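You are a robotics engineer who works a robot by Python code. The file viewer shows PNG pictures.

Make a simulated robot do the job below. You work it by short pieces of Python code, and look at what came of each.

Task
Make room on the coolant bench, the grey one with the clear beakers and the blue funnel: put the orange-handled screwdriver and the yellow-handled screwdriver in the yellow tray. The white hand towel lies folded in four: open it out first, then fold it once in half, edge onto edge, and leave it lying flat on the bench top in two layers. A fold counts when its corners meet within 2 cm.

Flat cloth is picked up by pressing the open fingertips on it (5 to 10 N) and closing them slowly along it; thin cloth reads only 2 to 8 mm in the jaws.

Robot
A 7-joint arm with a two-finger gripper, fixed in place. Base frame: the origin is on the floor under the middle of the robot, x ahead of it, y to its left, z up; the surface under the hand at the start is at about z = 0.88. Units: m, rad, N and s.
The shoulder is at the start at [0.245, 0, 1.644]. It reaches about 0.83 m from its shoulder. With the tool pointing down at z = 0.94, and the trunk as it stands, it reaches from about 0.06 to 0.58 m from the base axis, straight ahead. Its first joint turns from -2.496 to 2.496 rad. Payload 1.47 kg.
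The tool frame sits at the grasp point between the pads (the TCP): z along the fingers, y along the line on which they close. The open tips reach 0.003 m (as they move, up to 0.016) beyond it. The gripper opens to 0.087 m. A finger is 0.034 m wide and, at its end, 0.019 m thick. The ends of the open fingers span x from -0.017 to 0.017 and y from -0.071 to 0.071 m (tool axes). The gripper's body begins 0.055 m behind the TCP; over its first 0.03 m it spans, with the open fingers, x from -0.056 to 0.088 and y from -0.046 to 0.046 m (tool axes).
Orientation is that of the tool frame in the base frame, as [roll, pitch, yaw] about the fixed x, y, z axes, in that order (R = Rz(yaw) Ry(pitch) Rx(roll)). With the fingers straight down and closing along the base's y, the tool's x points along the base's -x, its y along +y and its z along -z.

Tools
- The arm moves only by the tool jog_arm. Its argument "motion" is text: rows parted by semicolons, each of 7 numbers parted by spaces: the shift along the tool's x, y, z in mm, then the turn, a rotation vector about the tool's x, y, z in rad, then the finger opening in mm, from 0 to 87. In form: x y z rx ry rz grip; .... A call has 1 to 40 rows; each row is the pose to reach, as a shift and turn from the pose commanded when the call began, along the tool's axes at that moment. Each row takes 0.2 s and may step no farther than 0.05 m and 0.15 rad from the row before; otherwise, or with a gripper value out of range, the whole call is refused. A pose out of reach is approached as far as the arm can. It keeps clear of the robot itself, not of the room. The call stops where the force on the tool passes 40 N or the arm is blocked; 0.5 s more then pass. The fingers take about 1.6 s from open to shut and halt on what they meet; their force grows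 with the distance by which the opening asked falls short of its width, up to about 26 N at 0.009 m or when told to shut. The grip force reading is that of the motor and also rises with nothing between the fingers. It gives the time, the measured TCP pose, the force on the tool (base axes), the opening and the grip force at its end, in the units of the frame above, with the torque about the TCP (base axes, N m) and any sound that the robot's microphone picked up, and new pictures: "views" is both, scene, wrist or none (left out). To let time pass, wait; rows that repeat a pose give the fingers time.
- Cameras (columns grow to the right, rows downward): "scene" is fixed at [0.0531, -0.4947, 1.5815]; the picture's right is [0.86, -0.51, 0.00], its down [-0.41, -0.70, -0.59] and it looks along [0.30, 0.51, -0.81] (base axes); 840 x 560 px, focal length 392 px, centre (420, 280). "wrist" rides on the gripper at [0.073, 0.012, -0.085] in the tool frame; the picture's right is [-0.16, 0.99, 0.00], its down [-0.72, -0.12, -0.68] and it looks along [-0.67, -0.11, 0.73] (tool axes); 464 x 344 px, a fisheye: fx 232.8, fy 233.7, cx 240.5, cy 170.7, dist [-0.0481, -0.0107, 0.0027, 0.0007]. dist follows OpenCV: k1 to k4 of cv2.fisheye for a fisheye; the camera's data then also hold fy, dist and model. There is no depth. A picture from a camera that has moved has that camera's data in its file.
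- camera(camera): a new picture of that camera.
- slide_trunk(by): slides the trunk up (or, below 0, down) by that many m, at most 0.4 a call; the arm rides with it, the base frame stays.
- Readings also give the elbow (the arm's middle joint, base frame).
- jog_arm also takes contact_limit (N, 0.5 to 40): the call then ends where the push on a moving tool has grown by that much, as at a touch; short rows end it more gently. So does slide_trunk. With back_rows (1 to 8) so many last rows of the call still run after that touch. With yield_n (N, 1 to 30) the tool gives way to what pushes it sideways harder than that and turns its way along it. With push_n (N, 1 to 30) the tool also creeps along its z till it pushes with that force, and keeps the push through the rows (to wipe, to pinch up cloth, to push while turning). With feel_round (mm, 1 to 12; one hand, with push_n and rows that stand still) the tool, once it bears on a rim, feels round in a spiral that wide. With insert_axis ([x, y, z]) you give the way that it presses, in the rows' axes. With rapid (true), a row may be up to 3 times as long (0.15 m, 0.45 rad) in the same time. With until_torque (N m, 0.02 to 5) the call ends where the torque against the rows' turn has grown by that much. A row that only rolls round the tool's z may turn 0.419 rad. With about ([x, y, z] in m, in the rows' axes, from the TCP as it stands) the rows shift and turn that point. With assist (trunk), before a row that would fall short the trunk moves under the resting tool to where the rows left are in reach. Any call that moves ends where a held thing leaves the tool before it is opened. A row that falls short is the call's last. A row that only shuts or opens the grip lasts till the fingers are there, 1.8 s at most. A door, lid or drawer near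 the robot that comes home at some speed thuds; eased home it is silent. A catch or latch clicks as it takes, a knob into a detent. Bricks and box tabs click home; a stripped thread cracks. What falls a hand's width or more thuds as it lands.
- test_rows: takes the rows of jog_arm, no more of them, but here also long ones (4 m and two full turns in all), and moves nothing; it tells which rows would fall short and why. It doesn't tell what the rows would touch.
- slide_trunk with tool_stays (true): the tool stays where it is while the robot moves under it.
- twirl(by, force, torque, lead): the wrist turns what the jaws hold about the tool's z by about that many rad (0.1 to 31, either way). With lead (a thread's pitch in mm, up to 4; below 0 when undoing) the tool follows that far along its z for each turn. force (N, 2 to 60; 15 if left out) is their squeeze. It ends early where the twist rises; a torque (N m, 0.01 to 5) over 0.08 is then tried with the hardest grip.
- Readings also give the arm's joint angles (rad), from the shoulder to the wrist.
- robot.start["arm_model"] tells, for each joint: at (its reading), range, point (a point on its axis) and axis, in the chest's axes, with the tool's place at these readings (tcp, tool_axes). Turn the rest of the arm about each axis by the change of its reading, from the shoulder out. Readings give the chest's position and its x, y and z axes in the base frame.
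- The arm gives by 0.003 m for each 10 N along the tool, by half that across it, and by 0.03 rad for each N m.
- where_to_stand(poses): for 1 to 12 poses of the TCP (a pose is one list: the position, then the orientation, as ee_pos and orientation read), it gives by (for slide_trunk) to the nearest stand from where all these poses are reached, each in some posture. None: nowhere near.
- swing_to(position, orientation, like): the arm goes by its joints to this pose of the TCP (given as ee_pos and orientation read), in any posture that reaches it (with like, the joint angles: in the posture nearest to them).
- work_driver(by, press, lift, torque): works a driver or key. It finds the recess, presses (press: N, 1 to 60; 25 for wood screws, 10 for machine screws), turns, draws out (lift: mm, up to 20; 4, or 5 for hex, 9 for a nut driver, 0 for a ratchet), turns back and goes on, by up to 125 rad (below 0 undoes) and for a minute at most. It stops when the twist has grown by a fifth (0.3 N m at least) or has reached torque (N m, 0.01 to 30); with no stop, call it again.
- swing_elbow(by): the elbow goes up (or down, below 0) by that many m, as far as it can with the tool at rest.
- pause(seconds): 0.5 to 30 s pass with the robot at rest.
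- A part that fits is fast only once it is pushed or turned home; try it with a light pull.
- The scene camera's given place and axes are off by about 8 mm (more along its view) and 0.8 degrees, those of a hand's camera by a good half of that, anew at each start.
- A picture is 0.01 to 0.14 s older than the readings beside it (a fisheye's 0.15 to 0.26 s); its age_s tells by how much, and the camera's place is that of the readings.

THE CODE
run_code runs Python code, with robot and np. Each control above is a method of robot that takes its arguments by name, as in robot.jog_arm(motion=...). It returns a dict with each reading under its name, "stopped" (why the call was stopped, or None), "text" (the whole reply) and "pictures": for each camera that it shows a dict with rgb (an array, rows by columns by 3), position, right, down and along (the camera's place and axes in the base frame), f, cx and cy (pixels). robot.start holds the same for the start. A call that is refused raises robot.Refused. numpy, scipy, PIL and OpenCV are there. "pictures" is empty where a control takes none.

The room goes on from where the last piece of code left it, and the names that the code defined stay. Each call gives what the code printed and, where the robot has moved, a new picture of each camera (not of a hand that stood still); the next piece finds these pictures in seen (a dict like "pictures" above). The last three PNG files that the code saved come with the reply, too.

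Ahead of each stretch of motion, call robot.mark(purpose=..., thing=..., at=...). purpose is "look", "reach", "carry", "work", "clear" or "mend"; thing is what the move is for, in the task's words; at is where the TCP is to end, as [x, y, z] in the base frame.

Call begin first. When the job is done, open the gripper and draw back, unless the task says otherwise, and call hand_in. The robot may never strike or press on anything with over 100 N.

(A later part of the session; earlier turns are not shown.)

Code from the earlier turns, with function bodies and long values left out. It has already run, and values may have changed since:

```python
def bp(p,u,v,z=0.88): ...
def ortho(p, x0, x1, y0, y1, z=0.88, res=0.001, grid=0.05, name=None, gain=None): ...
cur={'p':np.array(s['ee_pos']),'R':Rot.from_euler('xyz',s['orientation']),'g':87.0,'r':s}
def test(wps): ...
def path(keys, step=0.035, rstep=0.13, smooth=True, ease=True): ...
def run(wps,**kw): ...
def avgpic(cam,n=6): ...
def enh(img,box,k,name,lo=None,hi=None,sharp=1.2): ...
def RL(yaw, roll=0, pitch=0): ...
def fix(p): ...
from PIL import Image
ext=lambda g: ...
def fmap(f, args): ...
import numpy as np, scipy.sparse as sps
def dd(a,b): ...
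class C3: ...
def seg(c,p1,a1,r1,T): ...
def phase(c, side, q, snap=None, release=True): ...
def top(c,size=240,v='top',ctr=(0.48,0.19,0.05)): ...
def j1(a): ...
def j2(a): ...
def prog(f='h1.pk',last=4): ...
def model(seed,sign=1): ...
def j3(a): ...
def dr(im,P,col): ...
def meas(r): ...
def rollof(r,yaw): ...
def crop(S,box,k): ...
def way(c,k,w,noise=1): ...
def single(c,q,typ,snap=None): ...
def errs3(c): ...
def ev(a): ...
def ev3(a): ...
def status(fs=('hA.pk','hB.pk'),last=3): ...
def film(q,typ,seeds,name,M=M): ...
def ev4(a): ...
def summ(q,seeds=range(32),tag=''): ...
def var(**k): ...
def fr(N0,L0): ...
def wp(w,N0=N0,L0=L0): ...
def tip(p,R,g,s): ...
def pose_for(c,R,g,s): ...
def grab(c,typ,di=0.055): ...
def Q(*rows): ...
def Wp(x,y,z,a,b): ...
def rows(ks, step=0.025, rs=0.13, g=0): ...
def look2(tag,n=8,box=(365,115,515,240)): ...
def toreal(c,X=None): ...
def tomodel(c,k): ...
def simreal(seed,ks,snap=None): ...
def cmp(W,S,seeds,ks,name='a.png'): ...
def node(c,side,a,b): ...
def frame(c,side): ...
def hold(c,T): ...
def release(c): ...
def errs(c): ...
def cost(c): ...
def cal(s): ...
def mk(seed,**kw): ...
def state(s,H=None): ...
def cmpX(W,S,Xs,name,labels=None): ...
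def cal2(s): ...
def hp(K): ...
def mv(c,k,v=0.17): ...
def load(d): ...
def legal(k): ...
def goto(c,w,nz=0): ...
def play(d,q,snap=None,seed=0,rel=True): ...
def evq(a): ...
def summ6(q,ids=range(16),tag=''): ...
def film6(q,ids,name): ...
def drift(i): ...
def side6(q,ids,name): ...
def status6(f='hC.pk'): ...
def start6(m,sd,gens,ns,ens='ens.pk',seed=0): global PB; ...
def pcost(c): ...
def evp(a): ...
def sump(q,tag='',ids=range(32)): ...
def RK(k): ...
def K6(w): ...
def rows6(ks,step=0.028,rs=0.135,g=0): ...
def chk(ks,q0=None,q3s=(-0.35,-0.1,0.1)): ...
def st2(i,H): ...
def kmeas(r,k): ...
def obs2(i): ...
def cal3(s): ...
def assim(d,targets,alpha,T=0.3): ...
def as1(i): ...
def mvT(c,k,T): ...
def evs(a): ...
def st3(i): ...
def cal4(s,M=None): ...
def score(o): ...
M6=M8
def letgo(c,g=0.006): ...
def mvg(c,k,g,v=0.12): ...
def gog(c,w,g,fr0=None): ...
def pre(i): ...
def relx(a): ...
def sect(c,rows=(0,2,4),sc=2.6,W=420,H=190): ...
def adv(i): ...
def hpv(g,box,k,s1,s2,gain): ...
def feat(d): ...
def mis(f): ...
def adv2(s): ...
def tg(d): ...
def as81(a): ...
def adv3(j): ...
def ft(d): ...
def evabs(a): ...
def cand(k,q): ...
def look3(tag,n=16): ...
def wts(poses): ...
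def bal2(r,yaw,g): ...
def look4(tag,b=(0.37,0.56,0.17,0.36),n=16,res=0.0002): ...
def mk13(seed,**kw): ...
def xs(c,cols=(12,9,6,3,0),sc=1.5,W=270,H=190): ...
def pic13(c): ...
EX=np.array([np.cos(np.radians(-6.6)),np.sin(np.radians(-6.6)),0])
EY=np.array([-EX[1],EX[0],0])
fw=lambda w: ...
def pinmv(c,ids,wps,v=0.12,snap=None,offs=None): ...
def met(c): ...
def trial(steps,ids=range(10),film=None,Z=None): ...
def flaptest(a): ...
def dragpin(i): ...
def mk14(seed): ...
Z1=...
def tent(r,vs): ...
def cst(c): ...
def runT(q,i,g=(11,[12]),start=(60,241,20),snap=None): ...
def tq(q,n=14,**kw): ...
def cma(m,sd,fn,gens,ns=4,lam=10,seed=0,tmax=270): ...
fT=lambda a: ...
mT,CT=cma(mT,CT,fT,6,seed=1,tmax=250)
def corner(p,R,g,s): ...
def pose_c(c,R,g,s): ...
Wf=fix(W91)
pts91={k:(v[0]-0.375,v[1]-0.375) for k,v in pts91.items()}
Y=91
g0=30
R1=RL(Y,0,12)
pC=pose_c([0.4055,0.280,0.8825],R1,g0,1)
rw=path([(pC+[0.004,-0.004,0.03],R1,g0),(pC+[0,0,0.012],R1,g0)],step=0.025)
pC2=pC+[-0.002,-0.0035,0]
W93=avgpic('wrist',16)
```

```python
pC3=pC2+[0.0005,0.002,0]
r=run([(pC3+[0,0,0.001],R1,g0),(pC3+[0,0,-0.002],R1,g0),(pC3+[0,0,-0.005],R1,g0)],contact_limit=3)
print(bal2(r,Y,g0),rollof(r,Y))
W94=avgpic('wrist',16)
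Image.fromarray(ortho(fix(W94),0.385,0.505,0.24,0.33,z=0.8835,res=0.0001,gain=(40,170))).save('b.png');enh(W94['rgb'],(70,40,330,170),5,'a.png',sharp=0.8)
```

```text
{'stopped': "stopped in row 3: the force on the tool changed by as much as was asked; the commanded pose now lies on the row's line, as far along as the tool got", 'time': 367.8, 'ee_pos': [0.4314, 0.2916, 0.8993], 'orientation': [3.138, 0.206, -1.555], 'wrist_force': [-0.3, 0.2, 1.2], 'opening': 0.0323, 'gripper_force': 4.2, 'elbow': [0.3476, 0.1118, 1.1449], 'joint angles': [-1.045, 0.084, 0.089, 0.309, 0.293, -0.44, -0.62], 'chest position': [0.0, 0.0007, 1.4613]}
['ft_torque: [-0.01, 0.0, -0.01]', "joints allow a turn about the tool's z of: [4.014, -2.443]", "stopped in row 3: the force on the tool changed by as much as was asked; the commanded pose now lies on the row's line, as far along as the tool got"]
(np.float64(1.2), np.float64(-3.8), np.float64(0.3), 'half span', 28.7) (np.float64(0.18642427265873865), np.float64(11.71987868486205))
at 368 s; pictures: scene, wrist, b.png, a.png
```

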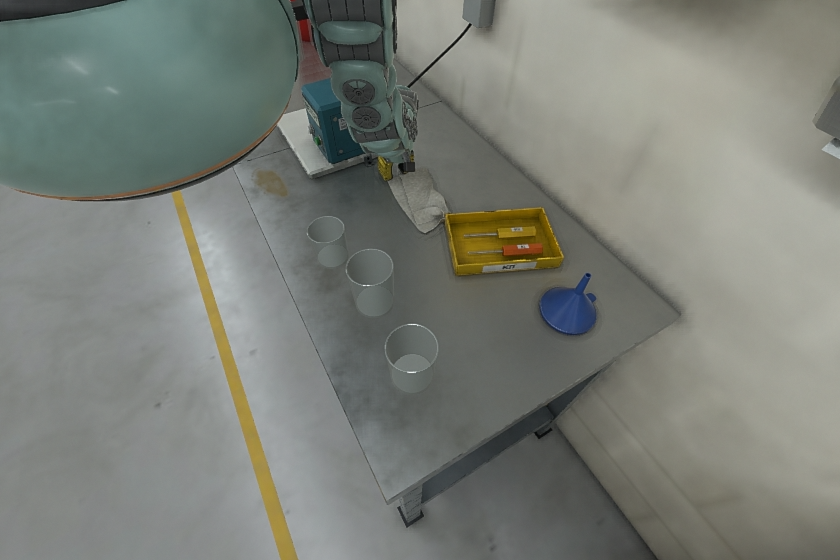

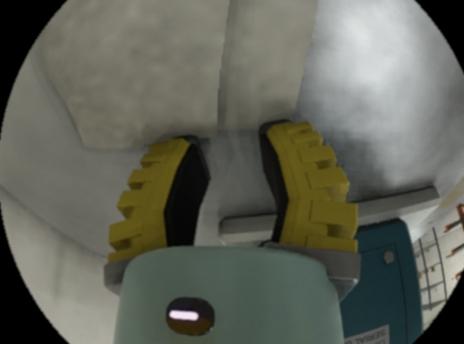

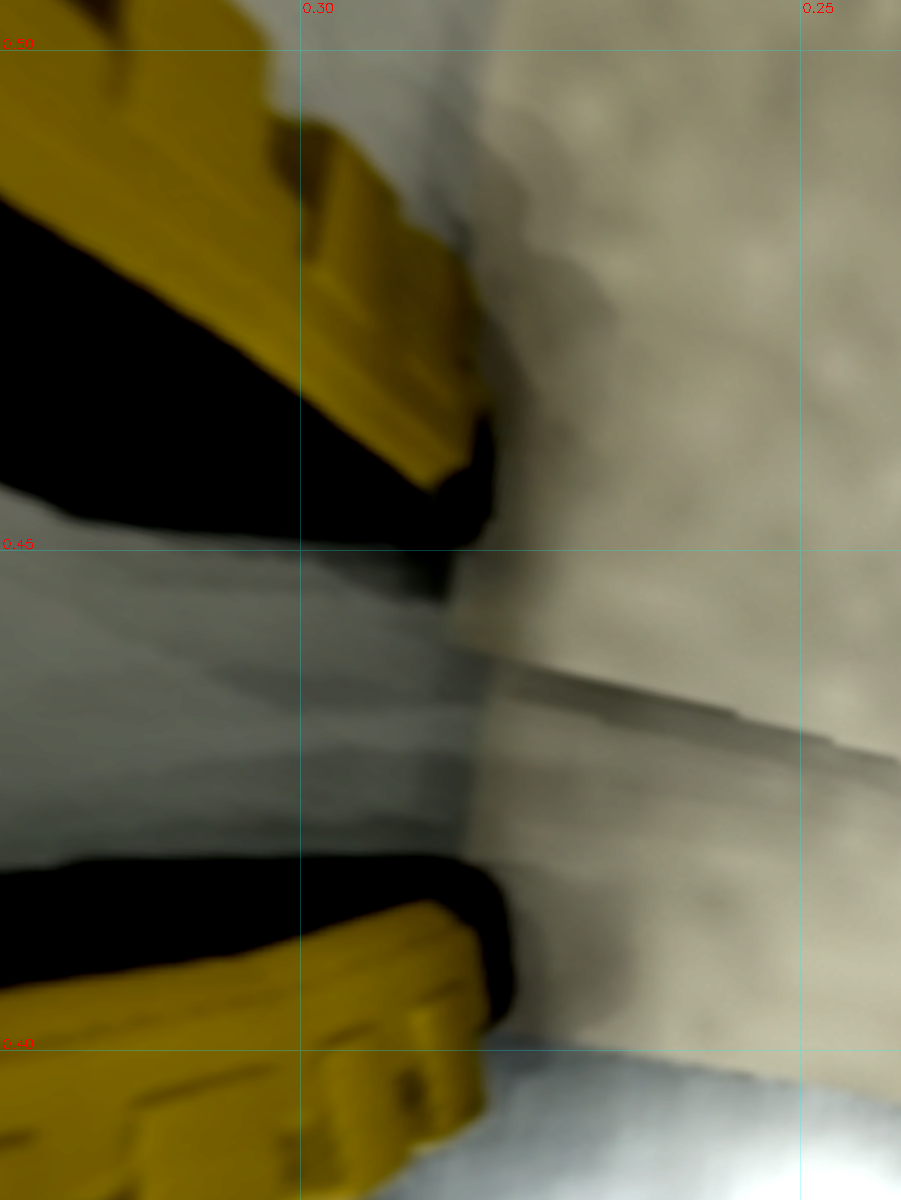

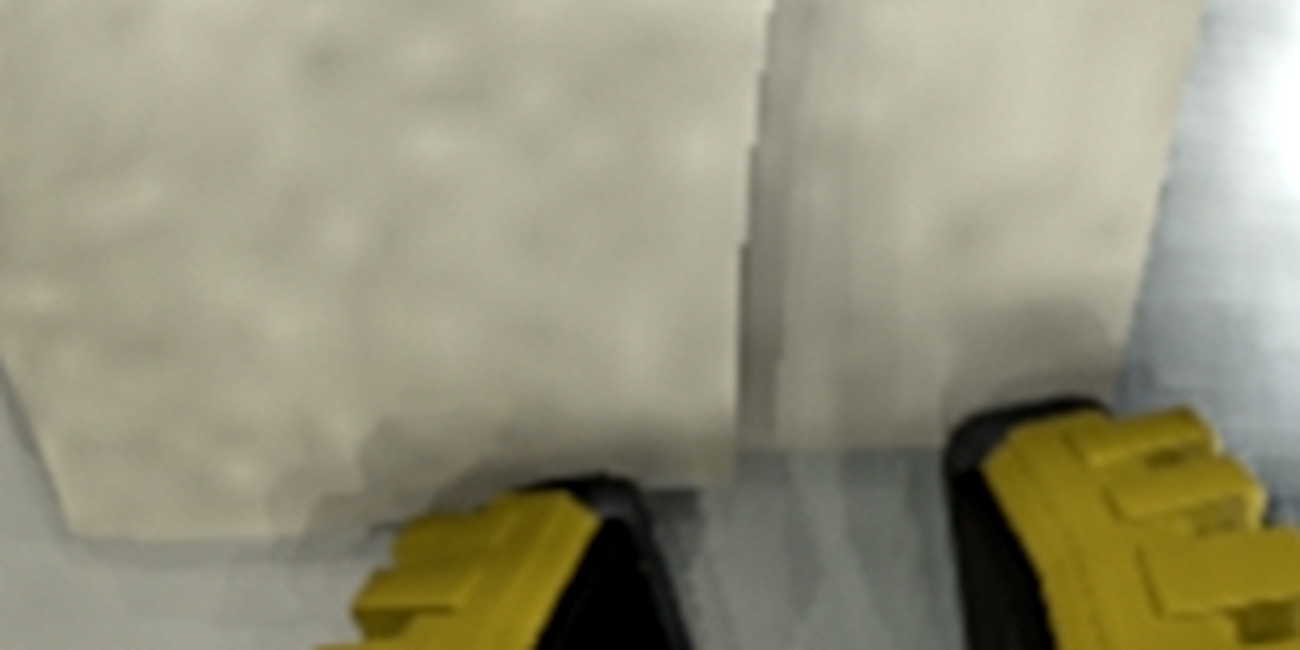

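```python
robot.mark(purpose='work',thing='white hand towel',at=[0.42,0.291,0.897])
cur['p']=np.array([pC3[0],pC3[1],0.8985]);cur['R']=R1
r=run([(cur['p'],R1,g0)]*4,push_n=7);print(bal2(r,Y,g0),rollof(r,Y))
def closeT(gs,ga,roll=0,F=7):
    p0=cur['p'].copy();Ya=91+np.degrees(np.arcsin(8.5/(26.5+1.03*ga)))-8.5;cf=corner(p0,RL(Ya,roll,12),ga,1);wps=[]
    gs=list(gs)+[gs[-1]];prev=[ga]+gs[:-1]
    for g,gl in zip(gs,prev):
        Yk=91+np.degrees(np.arcsin(8.5/(26.5+1.03*gl)))-8.5;Rk=RL(Yk,roll,12);p=pose_c(cf,Rk,gl,1);wps.append((p,Rk,g))
    r=run(wps,push_n=F);print(bal2(r,Yk,gs[-1]),rollof(r,Yk));return r
b=bal2(r,Y,g0)
if abs(b[1])<18:
    cur['p']=np.r_[np.array(r['ee_pos'])[:2]+[0.0003,0],r['ee_pos'][2]-0.001]
    r=closeT([26,22,18],30)
W95=avgpic('wrist',16)
Image.fromarray(ortho(fix(W95),0.38,0.54,0.20,0.33,z=0.8835,res=0.00015,gain=(40,170))).save('b.png');enh(W95['rgb'],(40,0,340,170),4,'a.png',sharp=0.8)
```

```text
{'stopped': None, 'time': 368.7, 'ee_pos': [0.4314, 0.2916, 0.8994], 'orientation': [3.138, 0.208, -1.556], 'wrist_force': [-1.4, -0.1, 6.6], 'opening': 0.033, 'gripper_force': 5.0, 'elbow': [0.3486, 0.115, 1.1462], 'joint angles': [-1.045, 0.086, 0.089, 0.305, 0.297, -0.438, -0.623], 'chest position': [0.0001, 0.0007, 1.4614]}
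['mean force: [-0.46, -0.52, 4.53]', 'ft_torque: [-0.04, 0.17, 0.04]', "joints allow a turn about the tool's z of: [4.014, -2.443]"]
(np.float64(6.6), np.float64(22.5), np.float64(1.4), 'half span', 28.7) (np.float64(0.1744063389631618), np.float64(11.832203356984802))
at 369 s; pictures: scene, wrist, b.png, a.png
```

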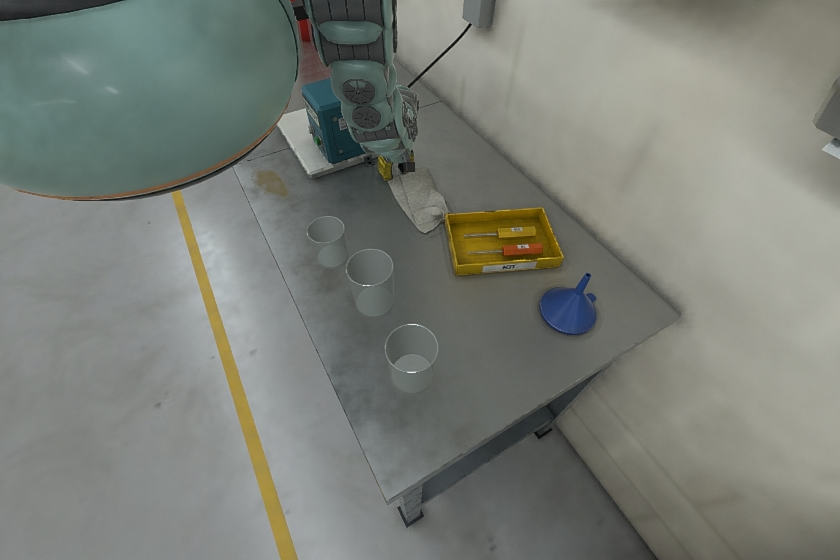

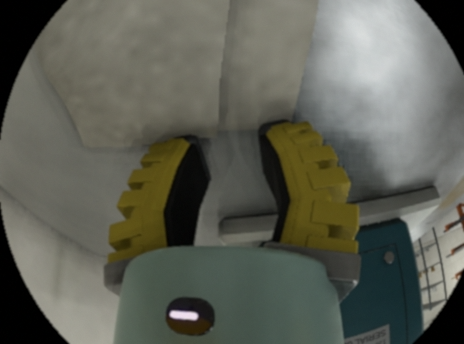

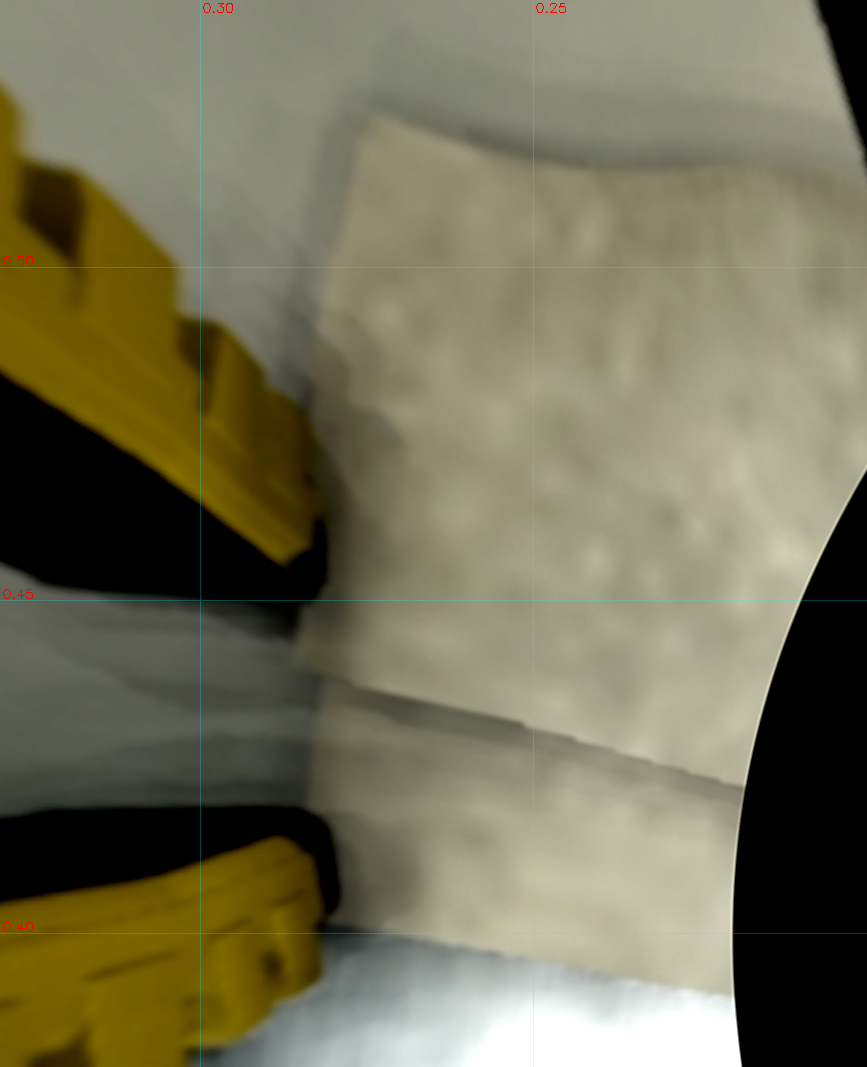

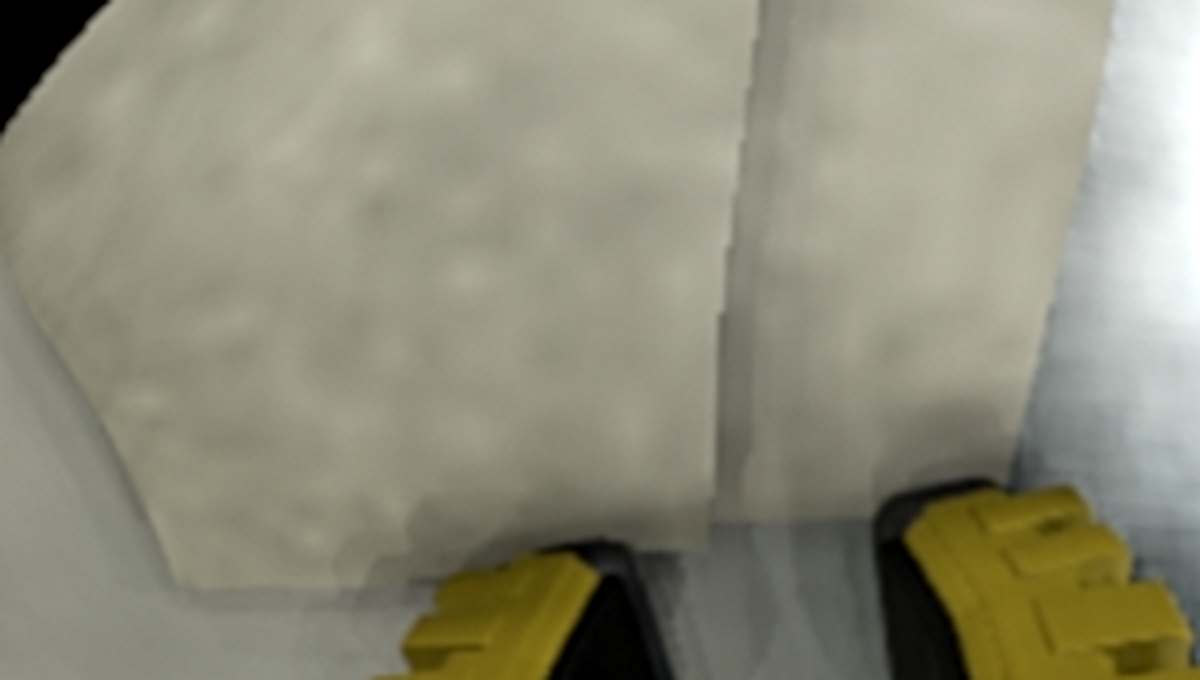

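```python
cur['p']=np.array([0.4317,0.2918,0.8984])
r=run([(cur['p'],RL(Y,1.2,12),g0)]*3,push_n=7);b=bal2(r,Y,g0);print(b,rollof(r,Y))
if -20<b[1]<13:
    cur['p']=np.array([0.4317,0.2918,r['ee_pos'][2]-0.001])
    r=closeT([26,22,18],30,roll=1.2)
W95=avgpic('wrist',16)
Image.fromarray(ortho(fix(W95),0.38,0.54,0.20,0.33,z=0.8835,res=0.00015,gain=(40,170))).save('b.png');enh(W95['rgb'],(40,0,340,170),4,'a.png',sharp=0.8)
```

```text
{'stopped': None, 'time': 369.6, 'ee_pos': [0.4319, 0.2919, 0.8991], 'orientation': [3.122, 0.206, -1.559], 'wrist_force': [-1.1, -0.2, 6.0], 'opening': 0.033, 'gripper_force': 5.3, 'elbow': [0.352, 0.1142, 1.1486], 'joint angles': [-1.037, 0.091, 0.087, 0.3, 0.307, -0.44, -0.635], 'chest position': [0.0001, 0.0007, 1.4614]}
['mean force: [-0.53, -0.44, 6.1]', 'ft_torque: [-0.08, 0.15, 0.03]', "joints allow a turn about the tool's z of: [4.014, -2.443]"]
(np.float64(6.0), np.float64(22.3), np.float64(1.1), 'half span', 28.7) (np.float64(1.0562021164260875), np.float64(11.72354243480822))
at 370 s; pictures: scene, wrist, b.png, a.png
```

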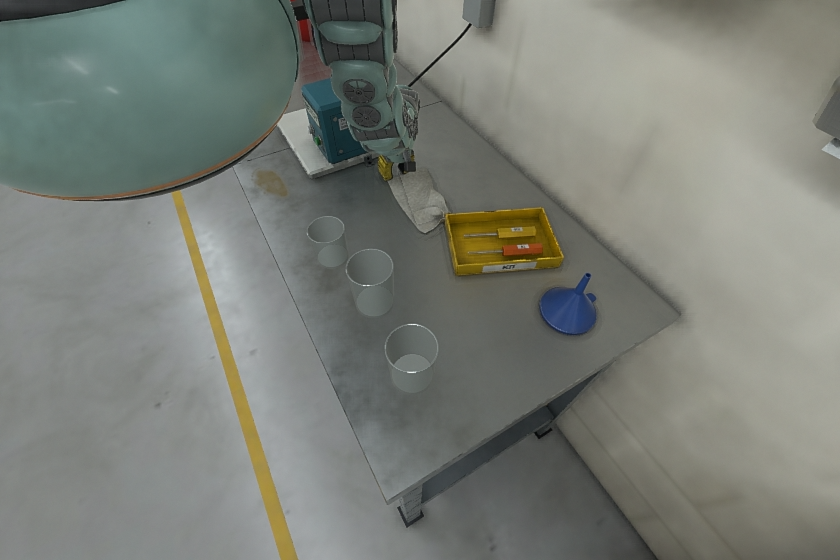

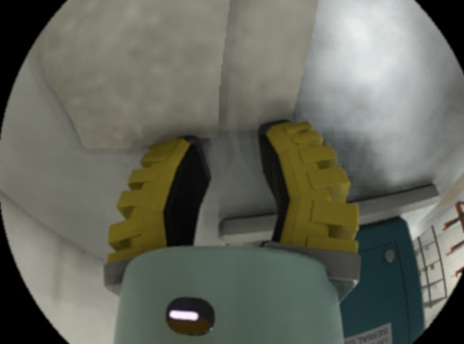

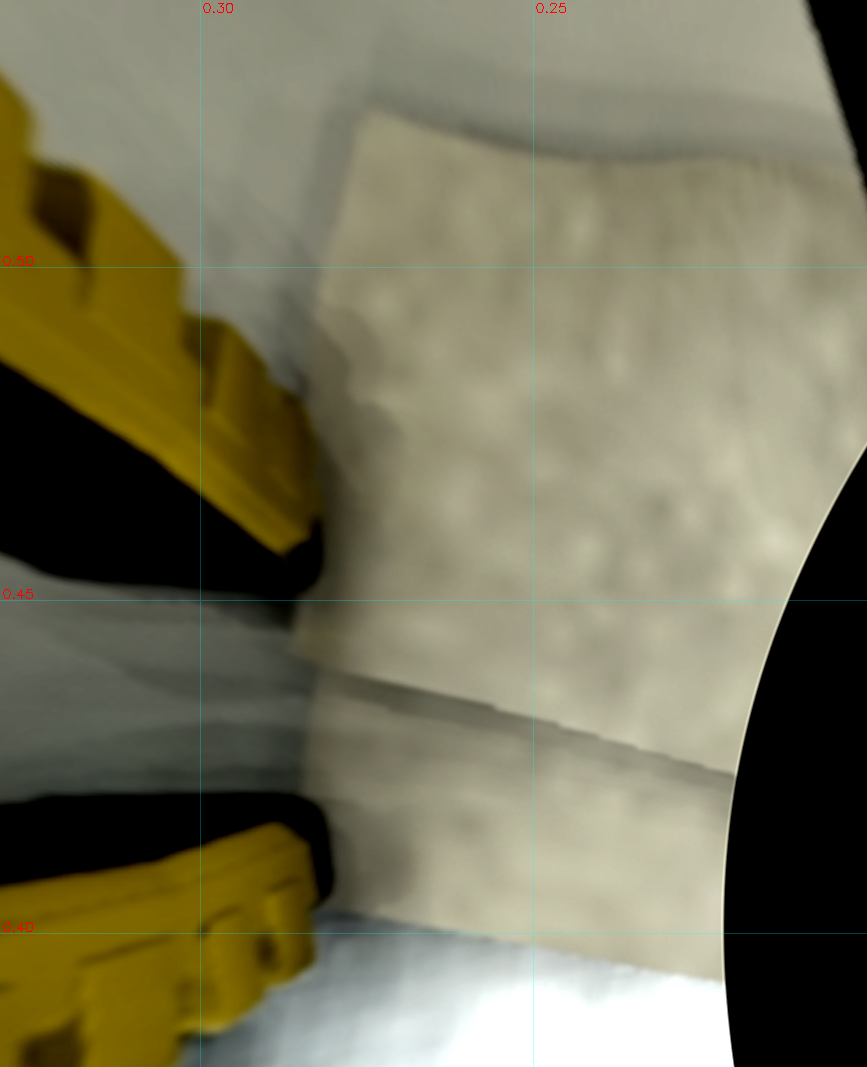

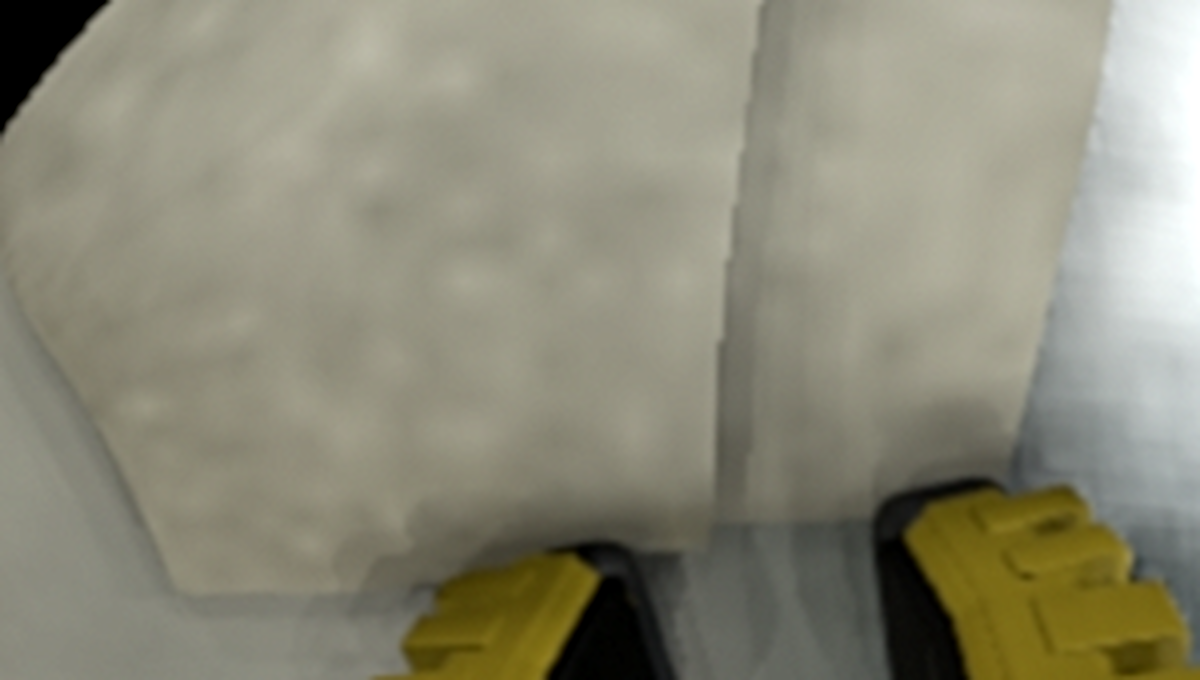

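```python
cur['p']=np.array([0.4321,0.2916,0.8980])
r=run([(cur['p'],RL(Y,2.5,12),g0)]*2,push_n=7);b=bal2(r,Y,g0);print(b,rollof(r,Y))
cur['p']=np.array([0.4321,0.2916,r['ee_pos'][2]-0.001]);ROLL=2.5 if b[1]>-15 else 2.0
r=closeT([26,22,18],30,roll=ROLL)
W96=avgpic('wrist',16)
Image.fromarray(ortho(fix(W96),0.38,0.54,0.20,0.33,z=0.8835,res=0.00015,gain=(40,170))).save('b.png');enh(W96['rgb'],(40,0,340,170),4,'a.png',sharp=0.8)
```

```text
{'stopped': None, 'time': 370.3, 'ee_pos': [0.432, 0.2911, 0.8986], 'orientation': [3.102, 0.21, -1.555], 'wrist_force': [0.0, -2.1, 7.9], 'opening': 0.033, 'gripper_force': 5.1, 'elbow': [0.3533, 0.1197, 1.1468], 'joint angles': [-1.023, 0.096, 0.089, 0.295, 0.33, -0.442, -0.663], 'chest position': [0.0002, 0.0007, 1.4614]}
['ft_torque: [-0.07, -0.06, -0.04]', "joints allow a turn about the tool's z of: [4.014, -2.443]"]
(np.float64(7.9), np.float64(-7.5), np.float64(0.0), 'half span', 28.7) (np.float64(2.24812114185748), np.float64(11.938253651005768))
{'stopped': None, 'time': 371.5, 'ee_pos': [0.4268, 0.292, 0.8973], 'orientation': [3.101, 0.21, -1.527], 'wrist_force': [0.6, -0.6, 4.8], 'opening': 0.0192, 'gripper_force': 4.8, 'elbow': [0.3514, 0.1157, 1.1485], 'joint angles': [-1.028, 0.091, 0.086, 0.298, 0.328, -0.445, -0.681], 'chest position': [0.0002, 0.0006, 1.4613]}
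['ft_torque: [-0.03, -0.07, -0.01]', "joints allow a turn about the tool's z of: [4.014, -2.443]"]
(np.float64(4.8), np.float64(-12.3), np.float64(-0.6), 'half span', 22.5) (np.float64(2.143924592830299), np.float64(11.967917963316362))
at 371 s; pictures: scene, wrist, b.png, a.png
```

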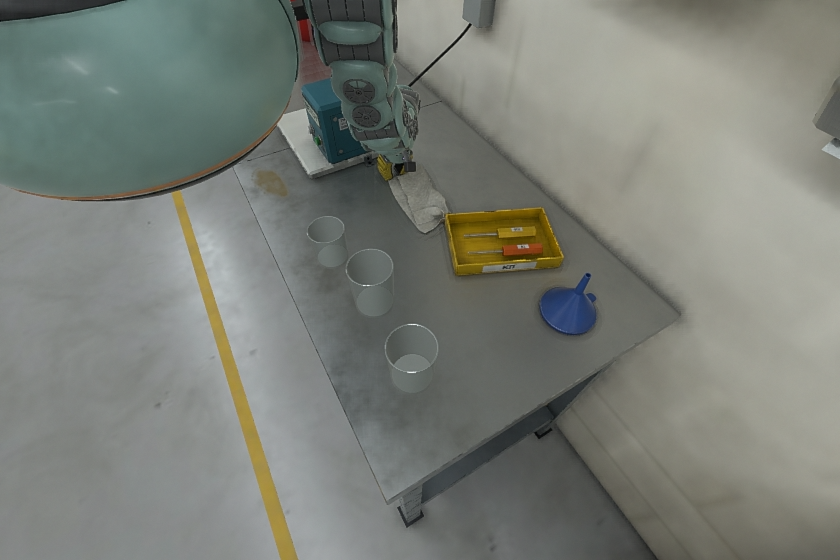

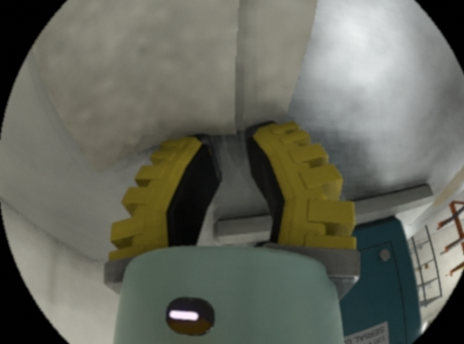

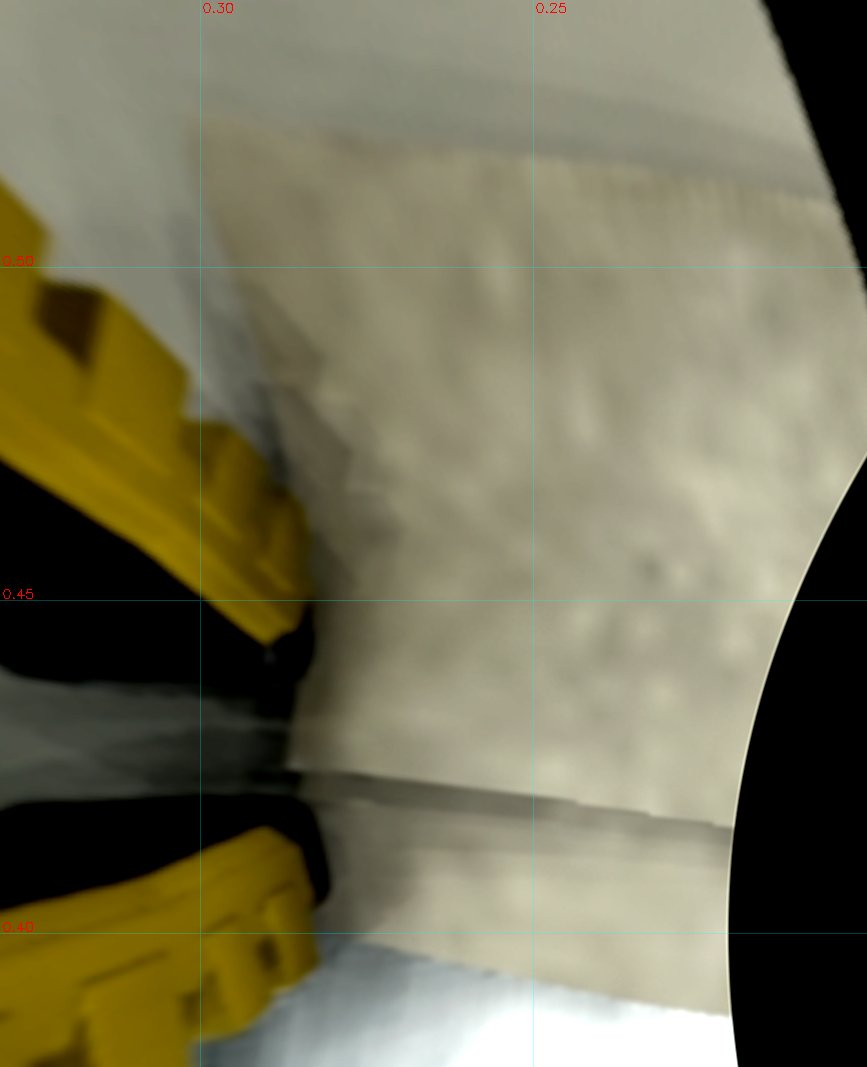

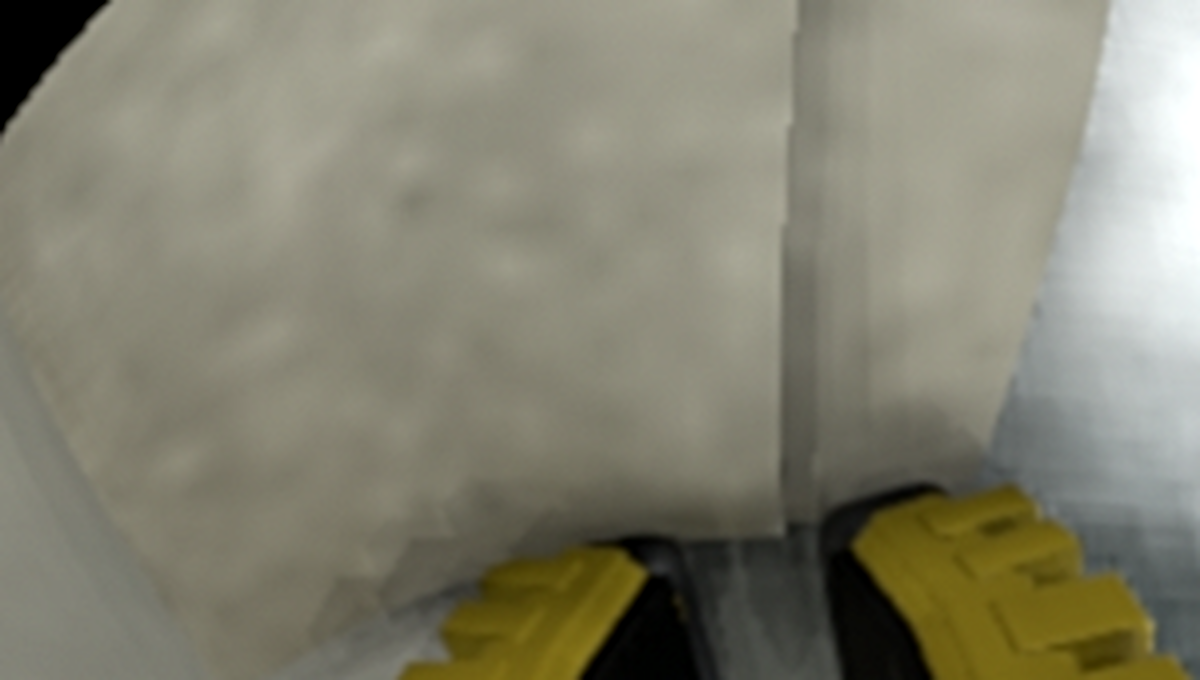

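```python
cur['p']=np.array([0.4266,0.2922,r['ee_pos'][2]-0.0012])
r=closeT([14,10,7,3],18,roll=2.0)
W97=avgpic('wrist',16);S97=avgpic('scene',16)
Image.fromarray(ortho(fix(W97),0.38,0.54,0.20,0.33,z=0.8835,res=0.00015,gain=(40,170))).save('b.png');enh(W97['rgb'],(40,0,340,170),4,'a.png',sharp=0.8);enh(S97['rgb'],(370,140,480,245),9,'c.png',lo=60,hi=220,sharp=0.8)
```

```text
{'stopped': None, 'time': 373.4, 'ee_pos': [0.4161, 0.2928, 0.8969], 'orientation': [3.108, 0.209, -1.411], 'wrist_force': [-1.1, -2.4, 9.3], 'opening': 0.0044, 'gripper_force': 4.9, 'elbow': [0.3472, 0.1195, 1.1515], 'joint angles': [-1.052, 0.087, 0.087, 0.302, 0.339, -0.45, -0.77], 'chest position': [0.0001, 0.0006, 1.4614]}
['ft_torque: [-0.09, -0.17, -0.08]', "joints allow a turn about the tool's z of: [4.014, -2.269]"]
(np.float64(9.3), np.float64(-19.0), np.float64(1.5), 'half span', 14.8) (np.float64(1.9164159709156614), np.float64(11.882405766116761))
at 373 s; pictures: scene, wrist, b.png, a.png, c.png
```

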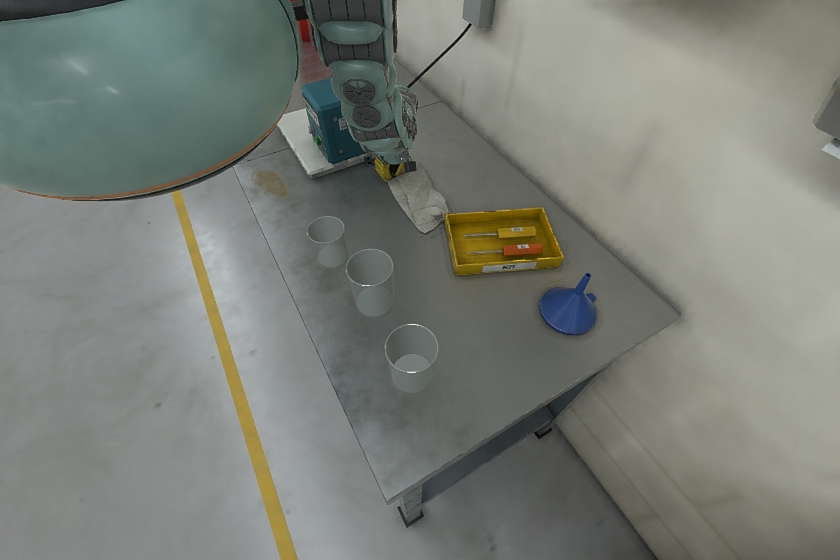

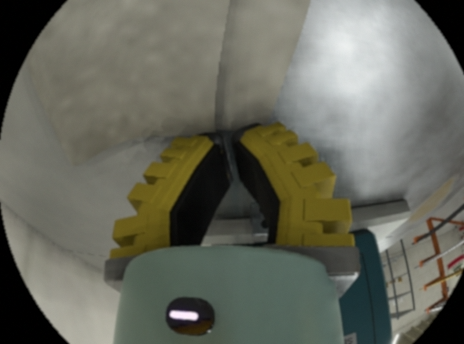

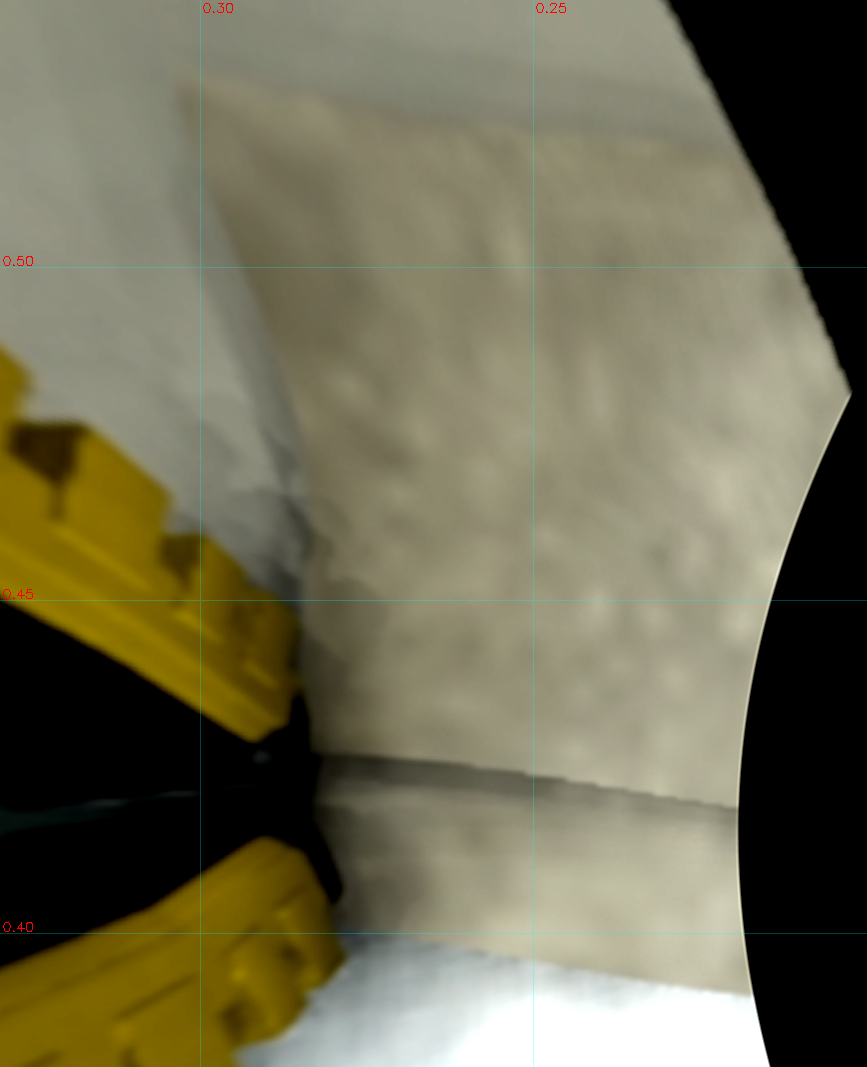

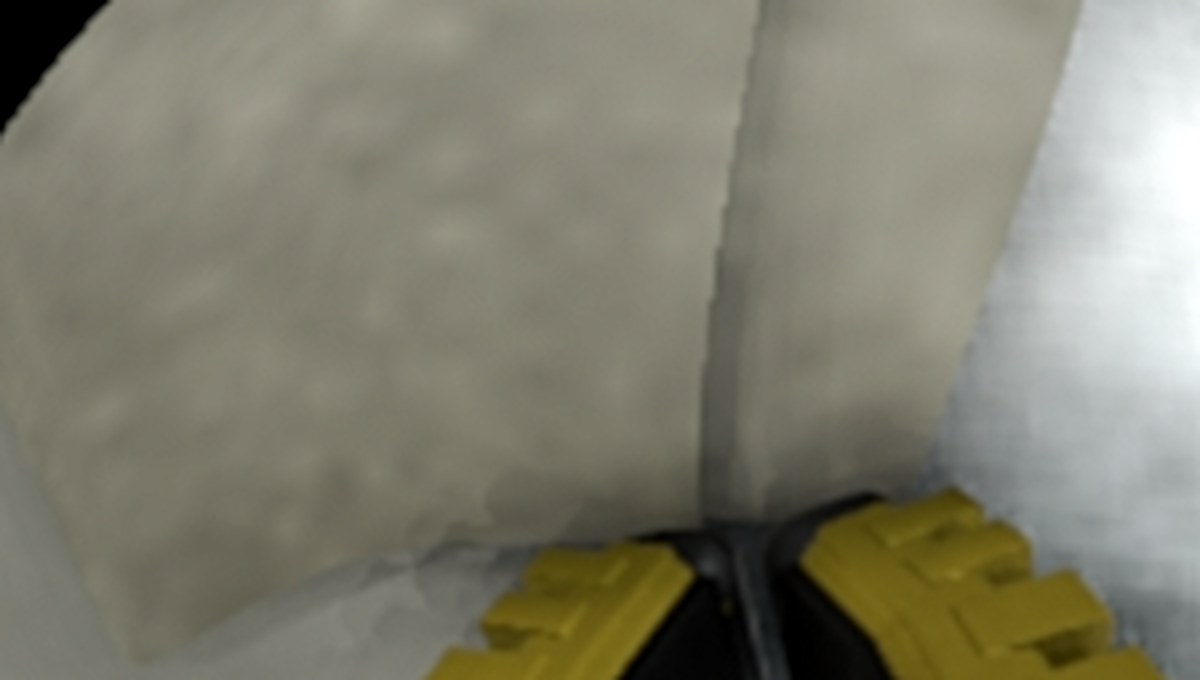

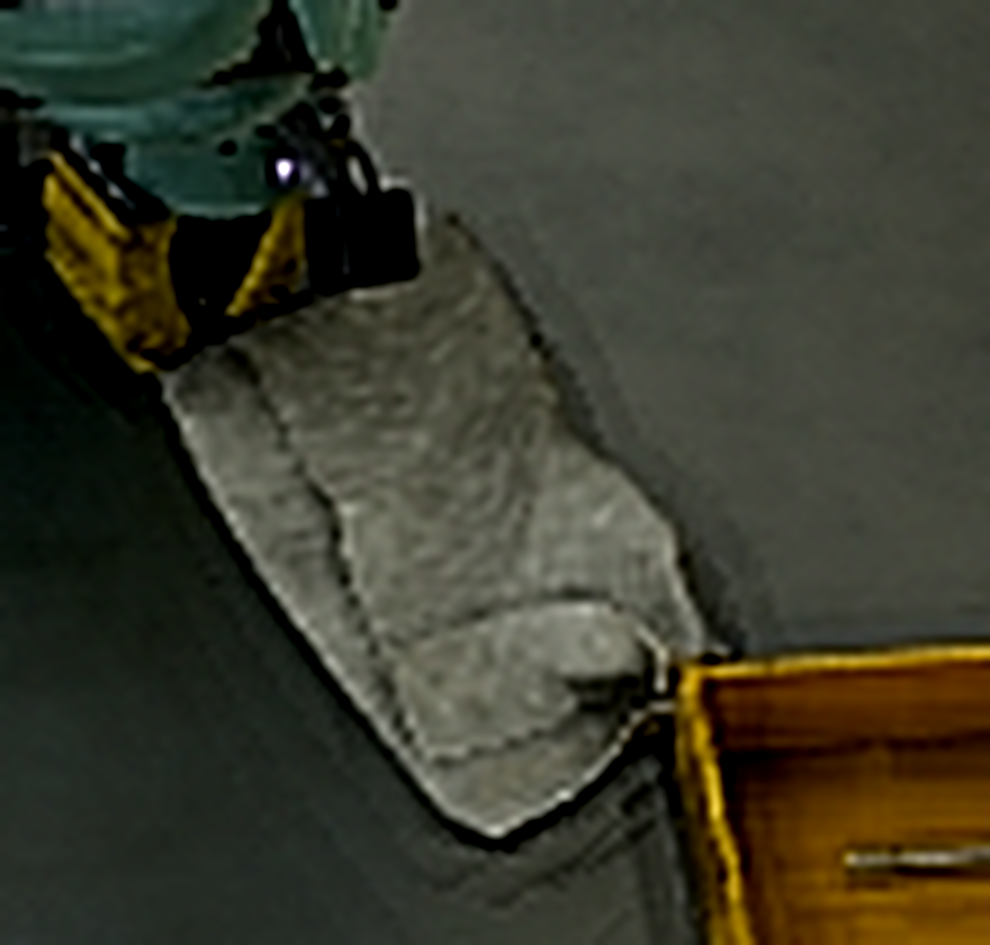

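```python
def half(i):
    c=M6['load'](Z1[i]);ids=np.array([155,12]);c.P=ids;x0=c.x[ids].copy();t=x0.copy();t[0]=x0[0]-EX*0.0165-EY*0.003;t[0,2]=0.001;c.run(0.4,lambda f:x0+(t-x0)*f);c.P=np.array([],int);c.run(0.4);return c.__dict__
Z1a=Z1;Z2=fmap(half,list(range(len(Z1a))));print([met(M6['load'](d))[2] for d in Z2])
ims=[pic13(M6['load'](d)) for d in Z2[:10]];Image.fromarray(np.vstack([np.hstack(ims[:5]),np.hstack(ims[5:])])).save('a.png')
Z1=[d for d in Z2 if 20<met(M6['load'](d))[2]<34 and met(M6['load'](d))[4]<90];print(len(Z1))
for vs in ([11,12],[10,11]):
    y=vs[0]*19.83+2;print(vs)
    for q in ([(79,y,22)],[(55,y,22),(85,y,22)],[(45,y,25),(105,y,22),(72,y,22)],[(110,y,55),(125,y,25),(70,y,22)],[(70,y,52),(40,y,25),(110,y,22),(70,y,22)]): tq(q,g=(8,vs),start=(100,y,24),n=12)
```

```text
[np.int64(32), np.int64(37), np.int64(40), np.int64(35), np.int64(37), np.int64(30), np.int64(30), np.int64(43), np.int64(41), np.int64(41), np.int64(42), np.int64(42), np.int64(37), np.int64(34), np.int64(33)]
4
[11, 12]
cost 62 Tx [32 33 32 33 32 32 32 34 32 33 32 33] Ty -5.0 Rx [ 7  6 15 12  7  6 16 11  7  6 18 11] r6L [80 79 80 79 80 79 80 79 80 79 79 79] r6M [79 79 79 79 79 79 79 79 79 79 79 79] mid 21.0 z 22.0
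cost 61 Tx [31 34 35 31 35 29 32 31 31 30 33 31] Ty -6.0 Rx [ 5  6  9  9  5  5  7  8  5  5 10 10] r6L [80 79 79 79 79 79 79 79 80 79 79 80] r6M [80 79 80 79 79 79 80 79 80 79 80 79] mid 21.0 z 22.0
cost 61 Tx [33 44 32 33 33 33 32 33 32 33 33 33] Ty -6.0 Rx [ 7  5 10  9  7  5 10  9  7  5 11  9] r6L [80 81 79 79 80 79 80 79 80 79 80 79] r6M [79 79 79 79 79 79 79 79 79 79 79 79] mid 19.0 z 22.0
cost 63 Tx [41 78 59 77 45 36 56 84 54 52 56 74] Ty -9.0 Rx [13 23 27 21 10  7 12 22  9 40 17 25] r6L [119 119 118 119 119 118 117 119  94 115 116 119] r6M [119 119 119 119 119 119 102 119 119 119 108 119] mid 32.0 z 22.0
cost 44 Tx [33 32 41 32 30 29 26 30 37 30 27 35] Ty -6.0 Rx [ 5 -1 -4 10  4  1 18  6  4  1 15 10] r6L [119  79  80 119 119 110 119 119 119 119  93  86] r6M [119  88  87 119 119 119 119 119 119 119 106 118] mid 19.0 z 24.0
[10, 11]
cost 61 Tx [32 32 32 32 32 32 31 32 33 33 32 32] Ty -5.0 Rx [ 7  6 18 17  7  6 15 14  7  6 20 14] r6L [80 79 79 79 80 79 79 79 79 79 79 79] r6M [79 79 79 79 79 79 79 79 79 79 79 79] mid 21.0 z 22.0
cost 61 Tx [32 32 36 32 33 30 33 32 32 30 33 31] Ty -7.0 Rx [ 5  5  9  7  5  4  7  6  4  4 10  8] r6L [80 79 80 80 79 79 80 79 80 79 79 80] r6M [80 80 79 80 80 79 80 79 80 79 80 79] mid 22.0 z 22.0
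cost 61 Tx [33 37 34 34 33 33 33 34 32 34 33 33] Ty -6.0 Rx [ 7  5 10  8  7  5 10  7  6  5 11  8] r6L [80 80 80 79 80 79 79 79 80 79 79 79] r6M [79 79 79 79 79 79 79 79 79 79 79 79] mid 19.0 z 22.0
cost 72 Tx [49 74 84 67 80 41 64 76 75 73 65 53] Ty -8.0 Rx [15 40 22 17 13 12 18 24 11 40 21 17] r6L [119 119 119  84 119 119  82 101 119 119  82  81] r6M [119 119 116  80 119 119  80 119 119 119  80  80] mid 35.0 z 22.0
cost 55 Tx [51 40 33 54 49 41 49 46 54 42 31 43] Ty -4.0 Rx [ 4  1 17  7  4 -3 19 18  3 -1 16 19] r6L [ 97  81  80  92 119  79  86 119 119  80  81  82] r6M [119 112  95 119 119  85 118 119 119  88  99 115] mid 19.0 z 28.0
at 373 s; pictures: a.png
```

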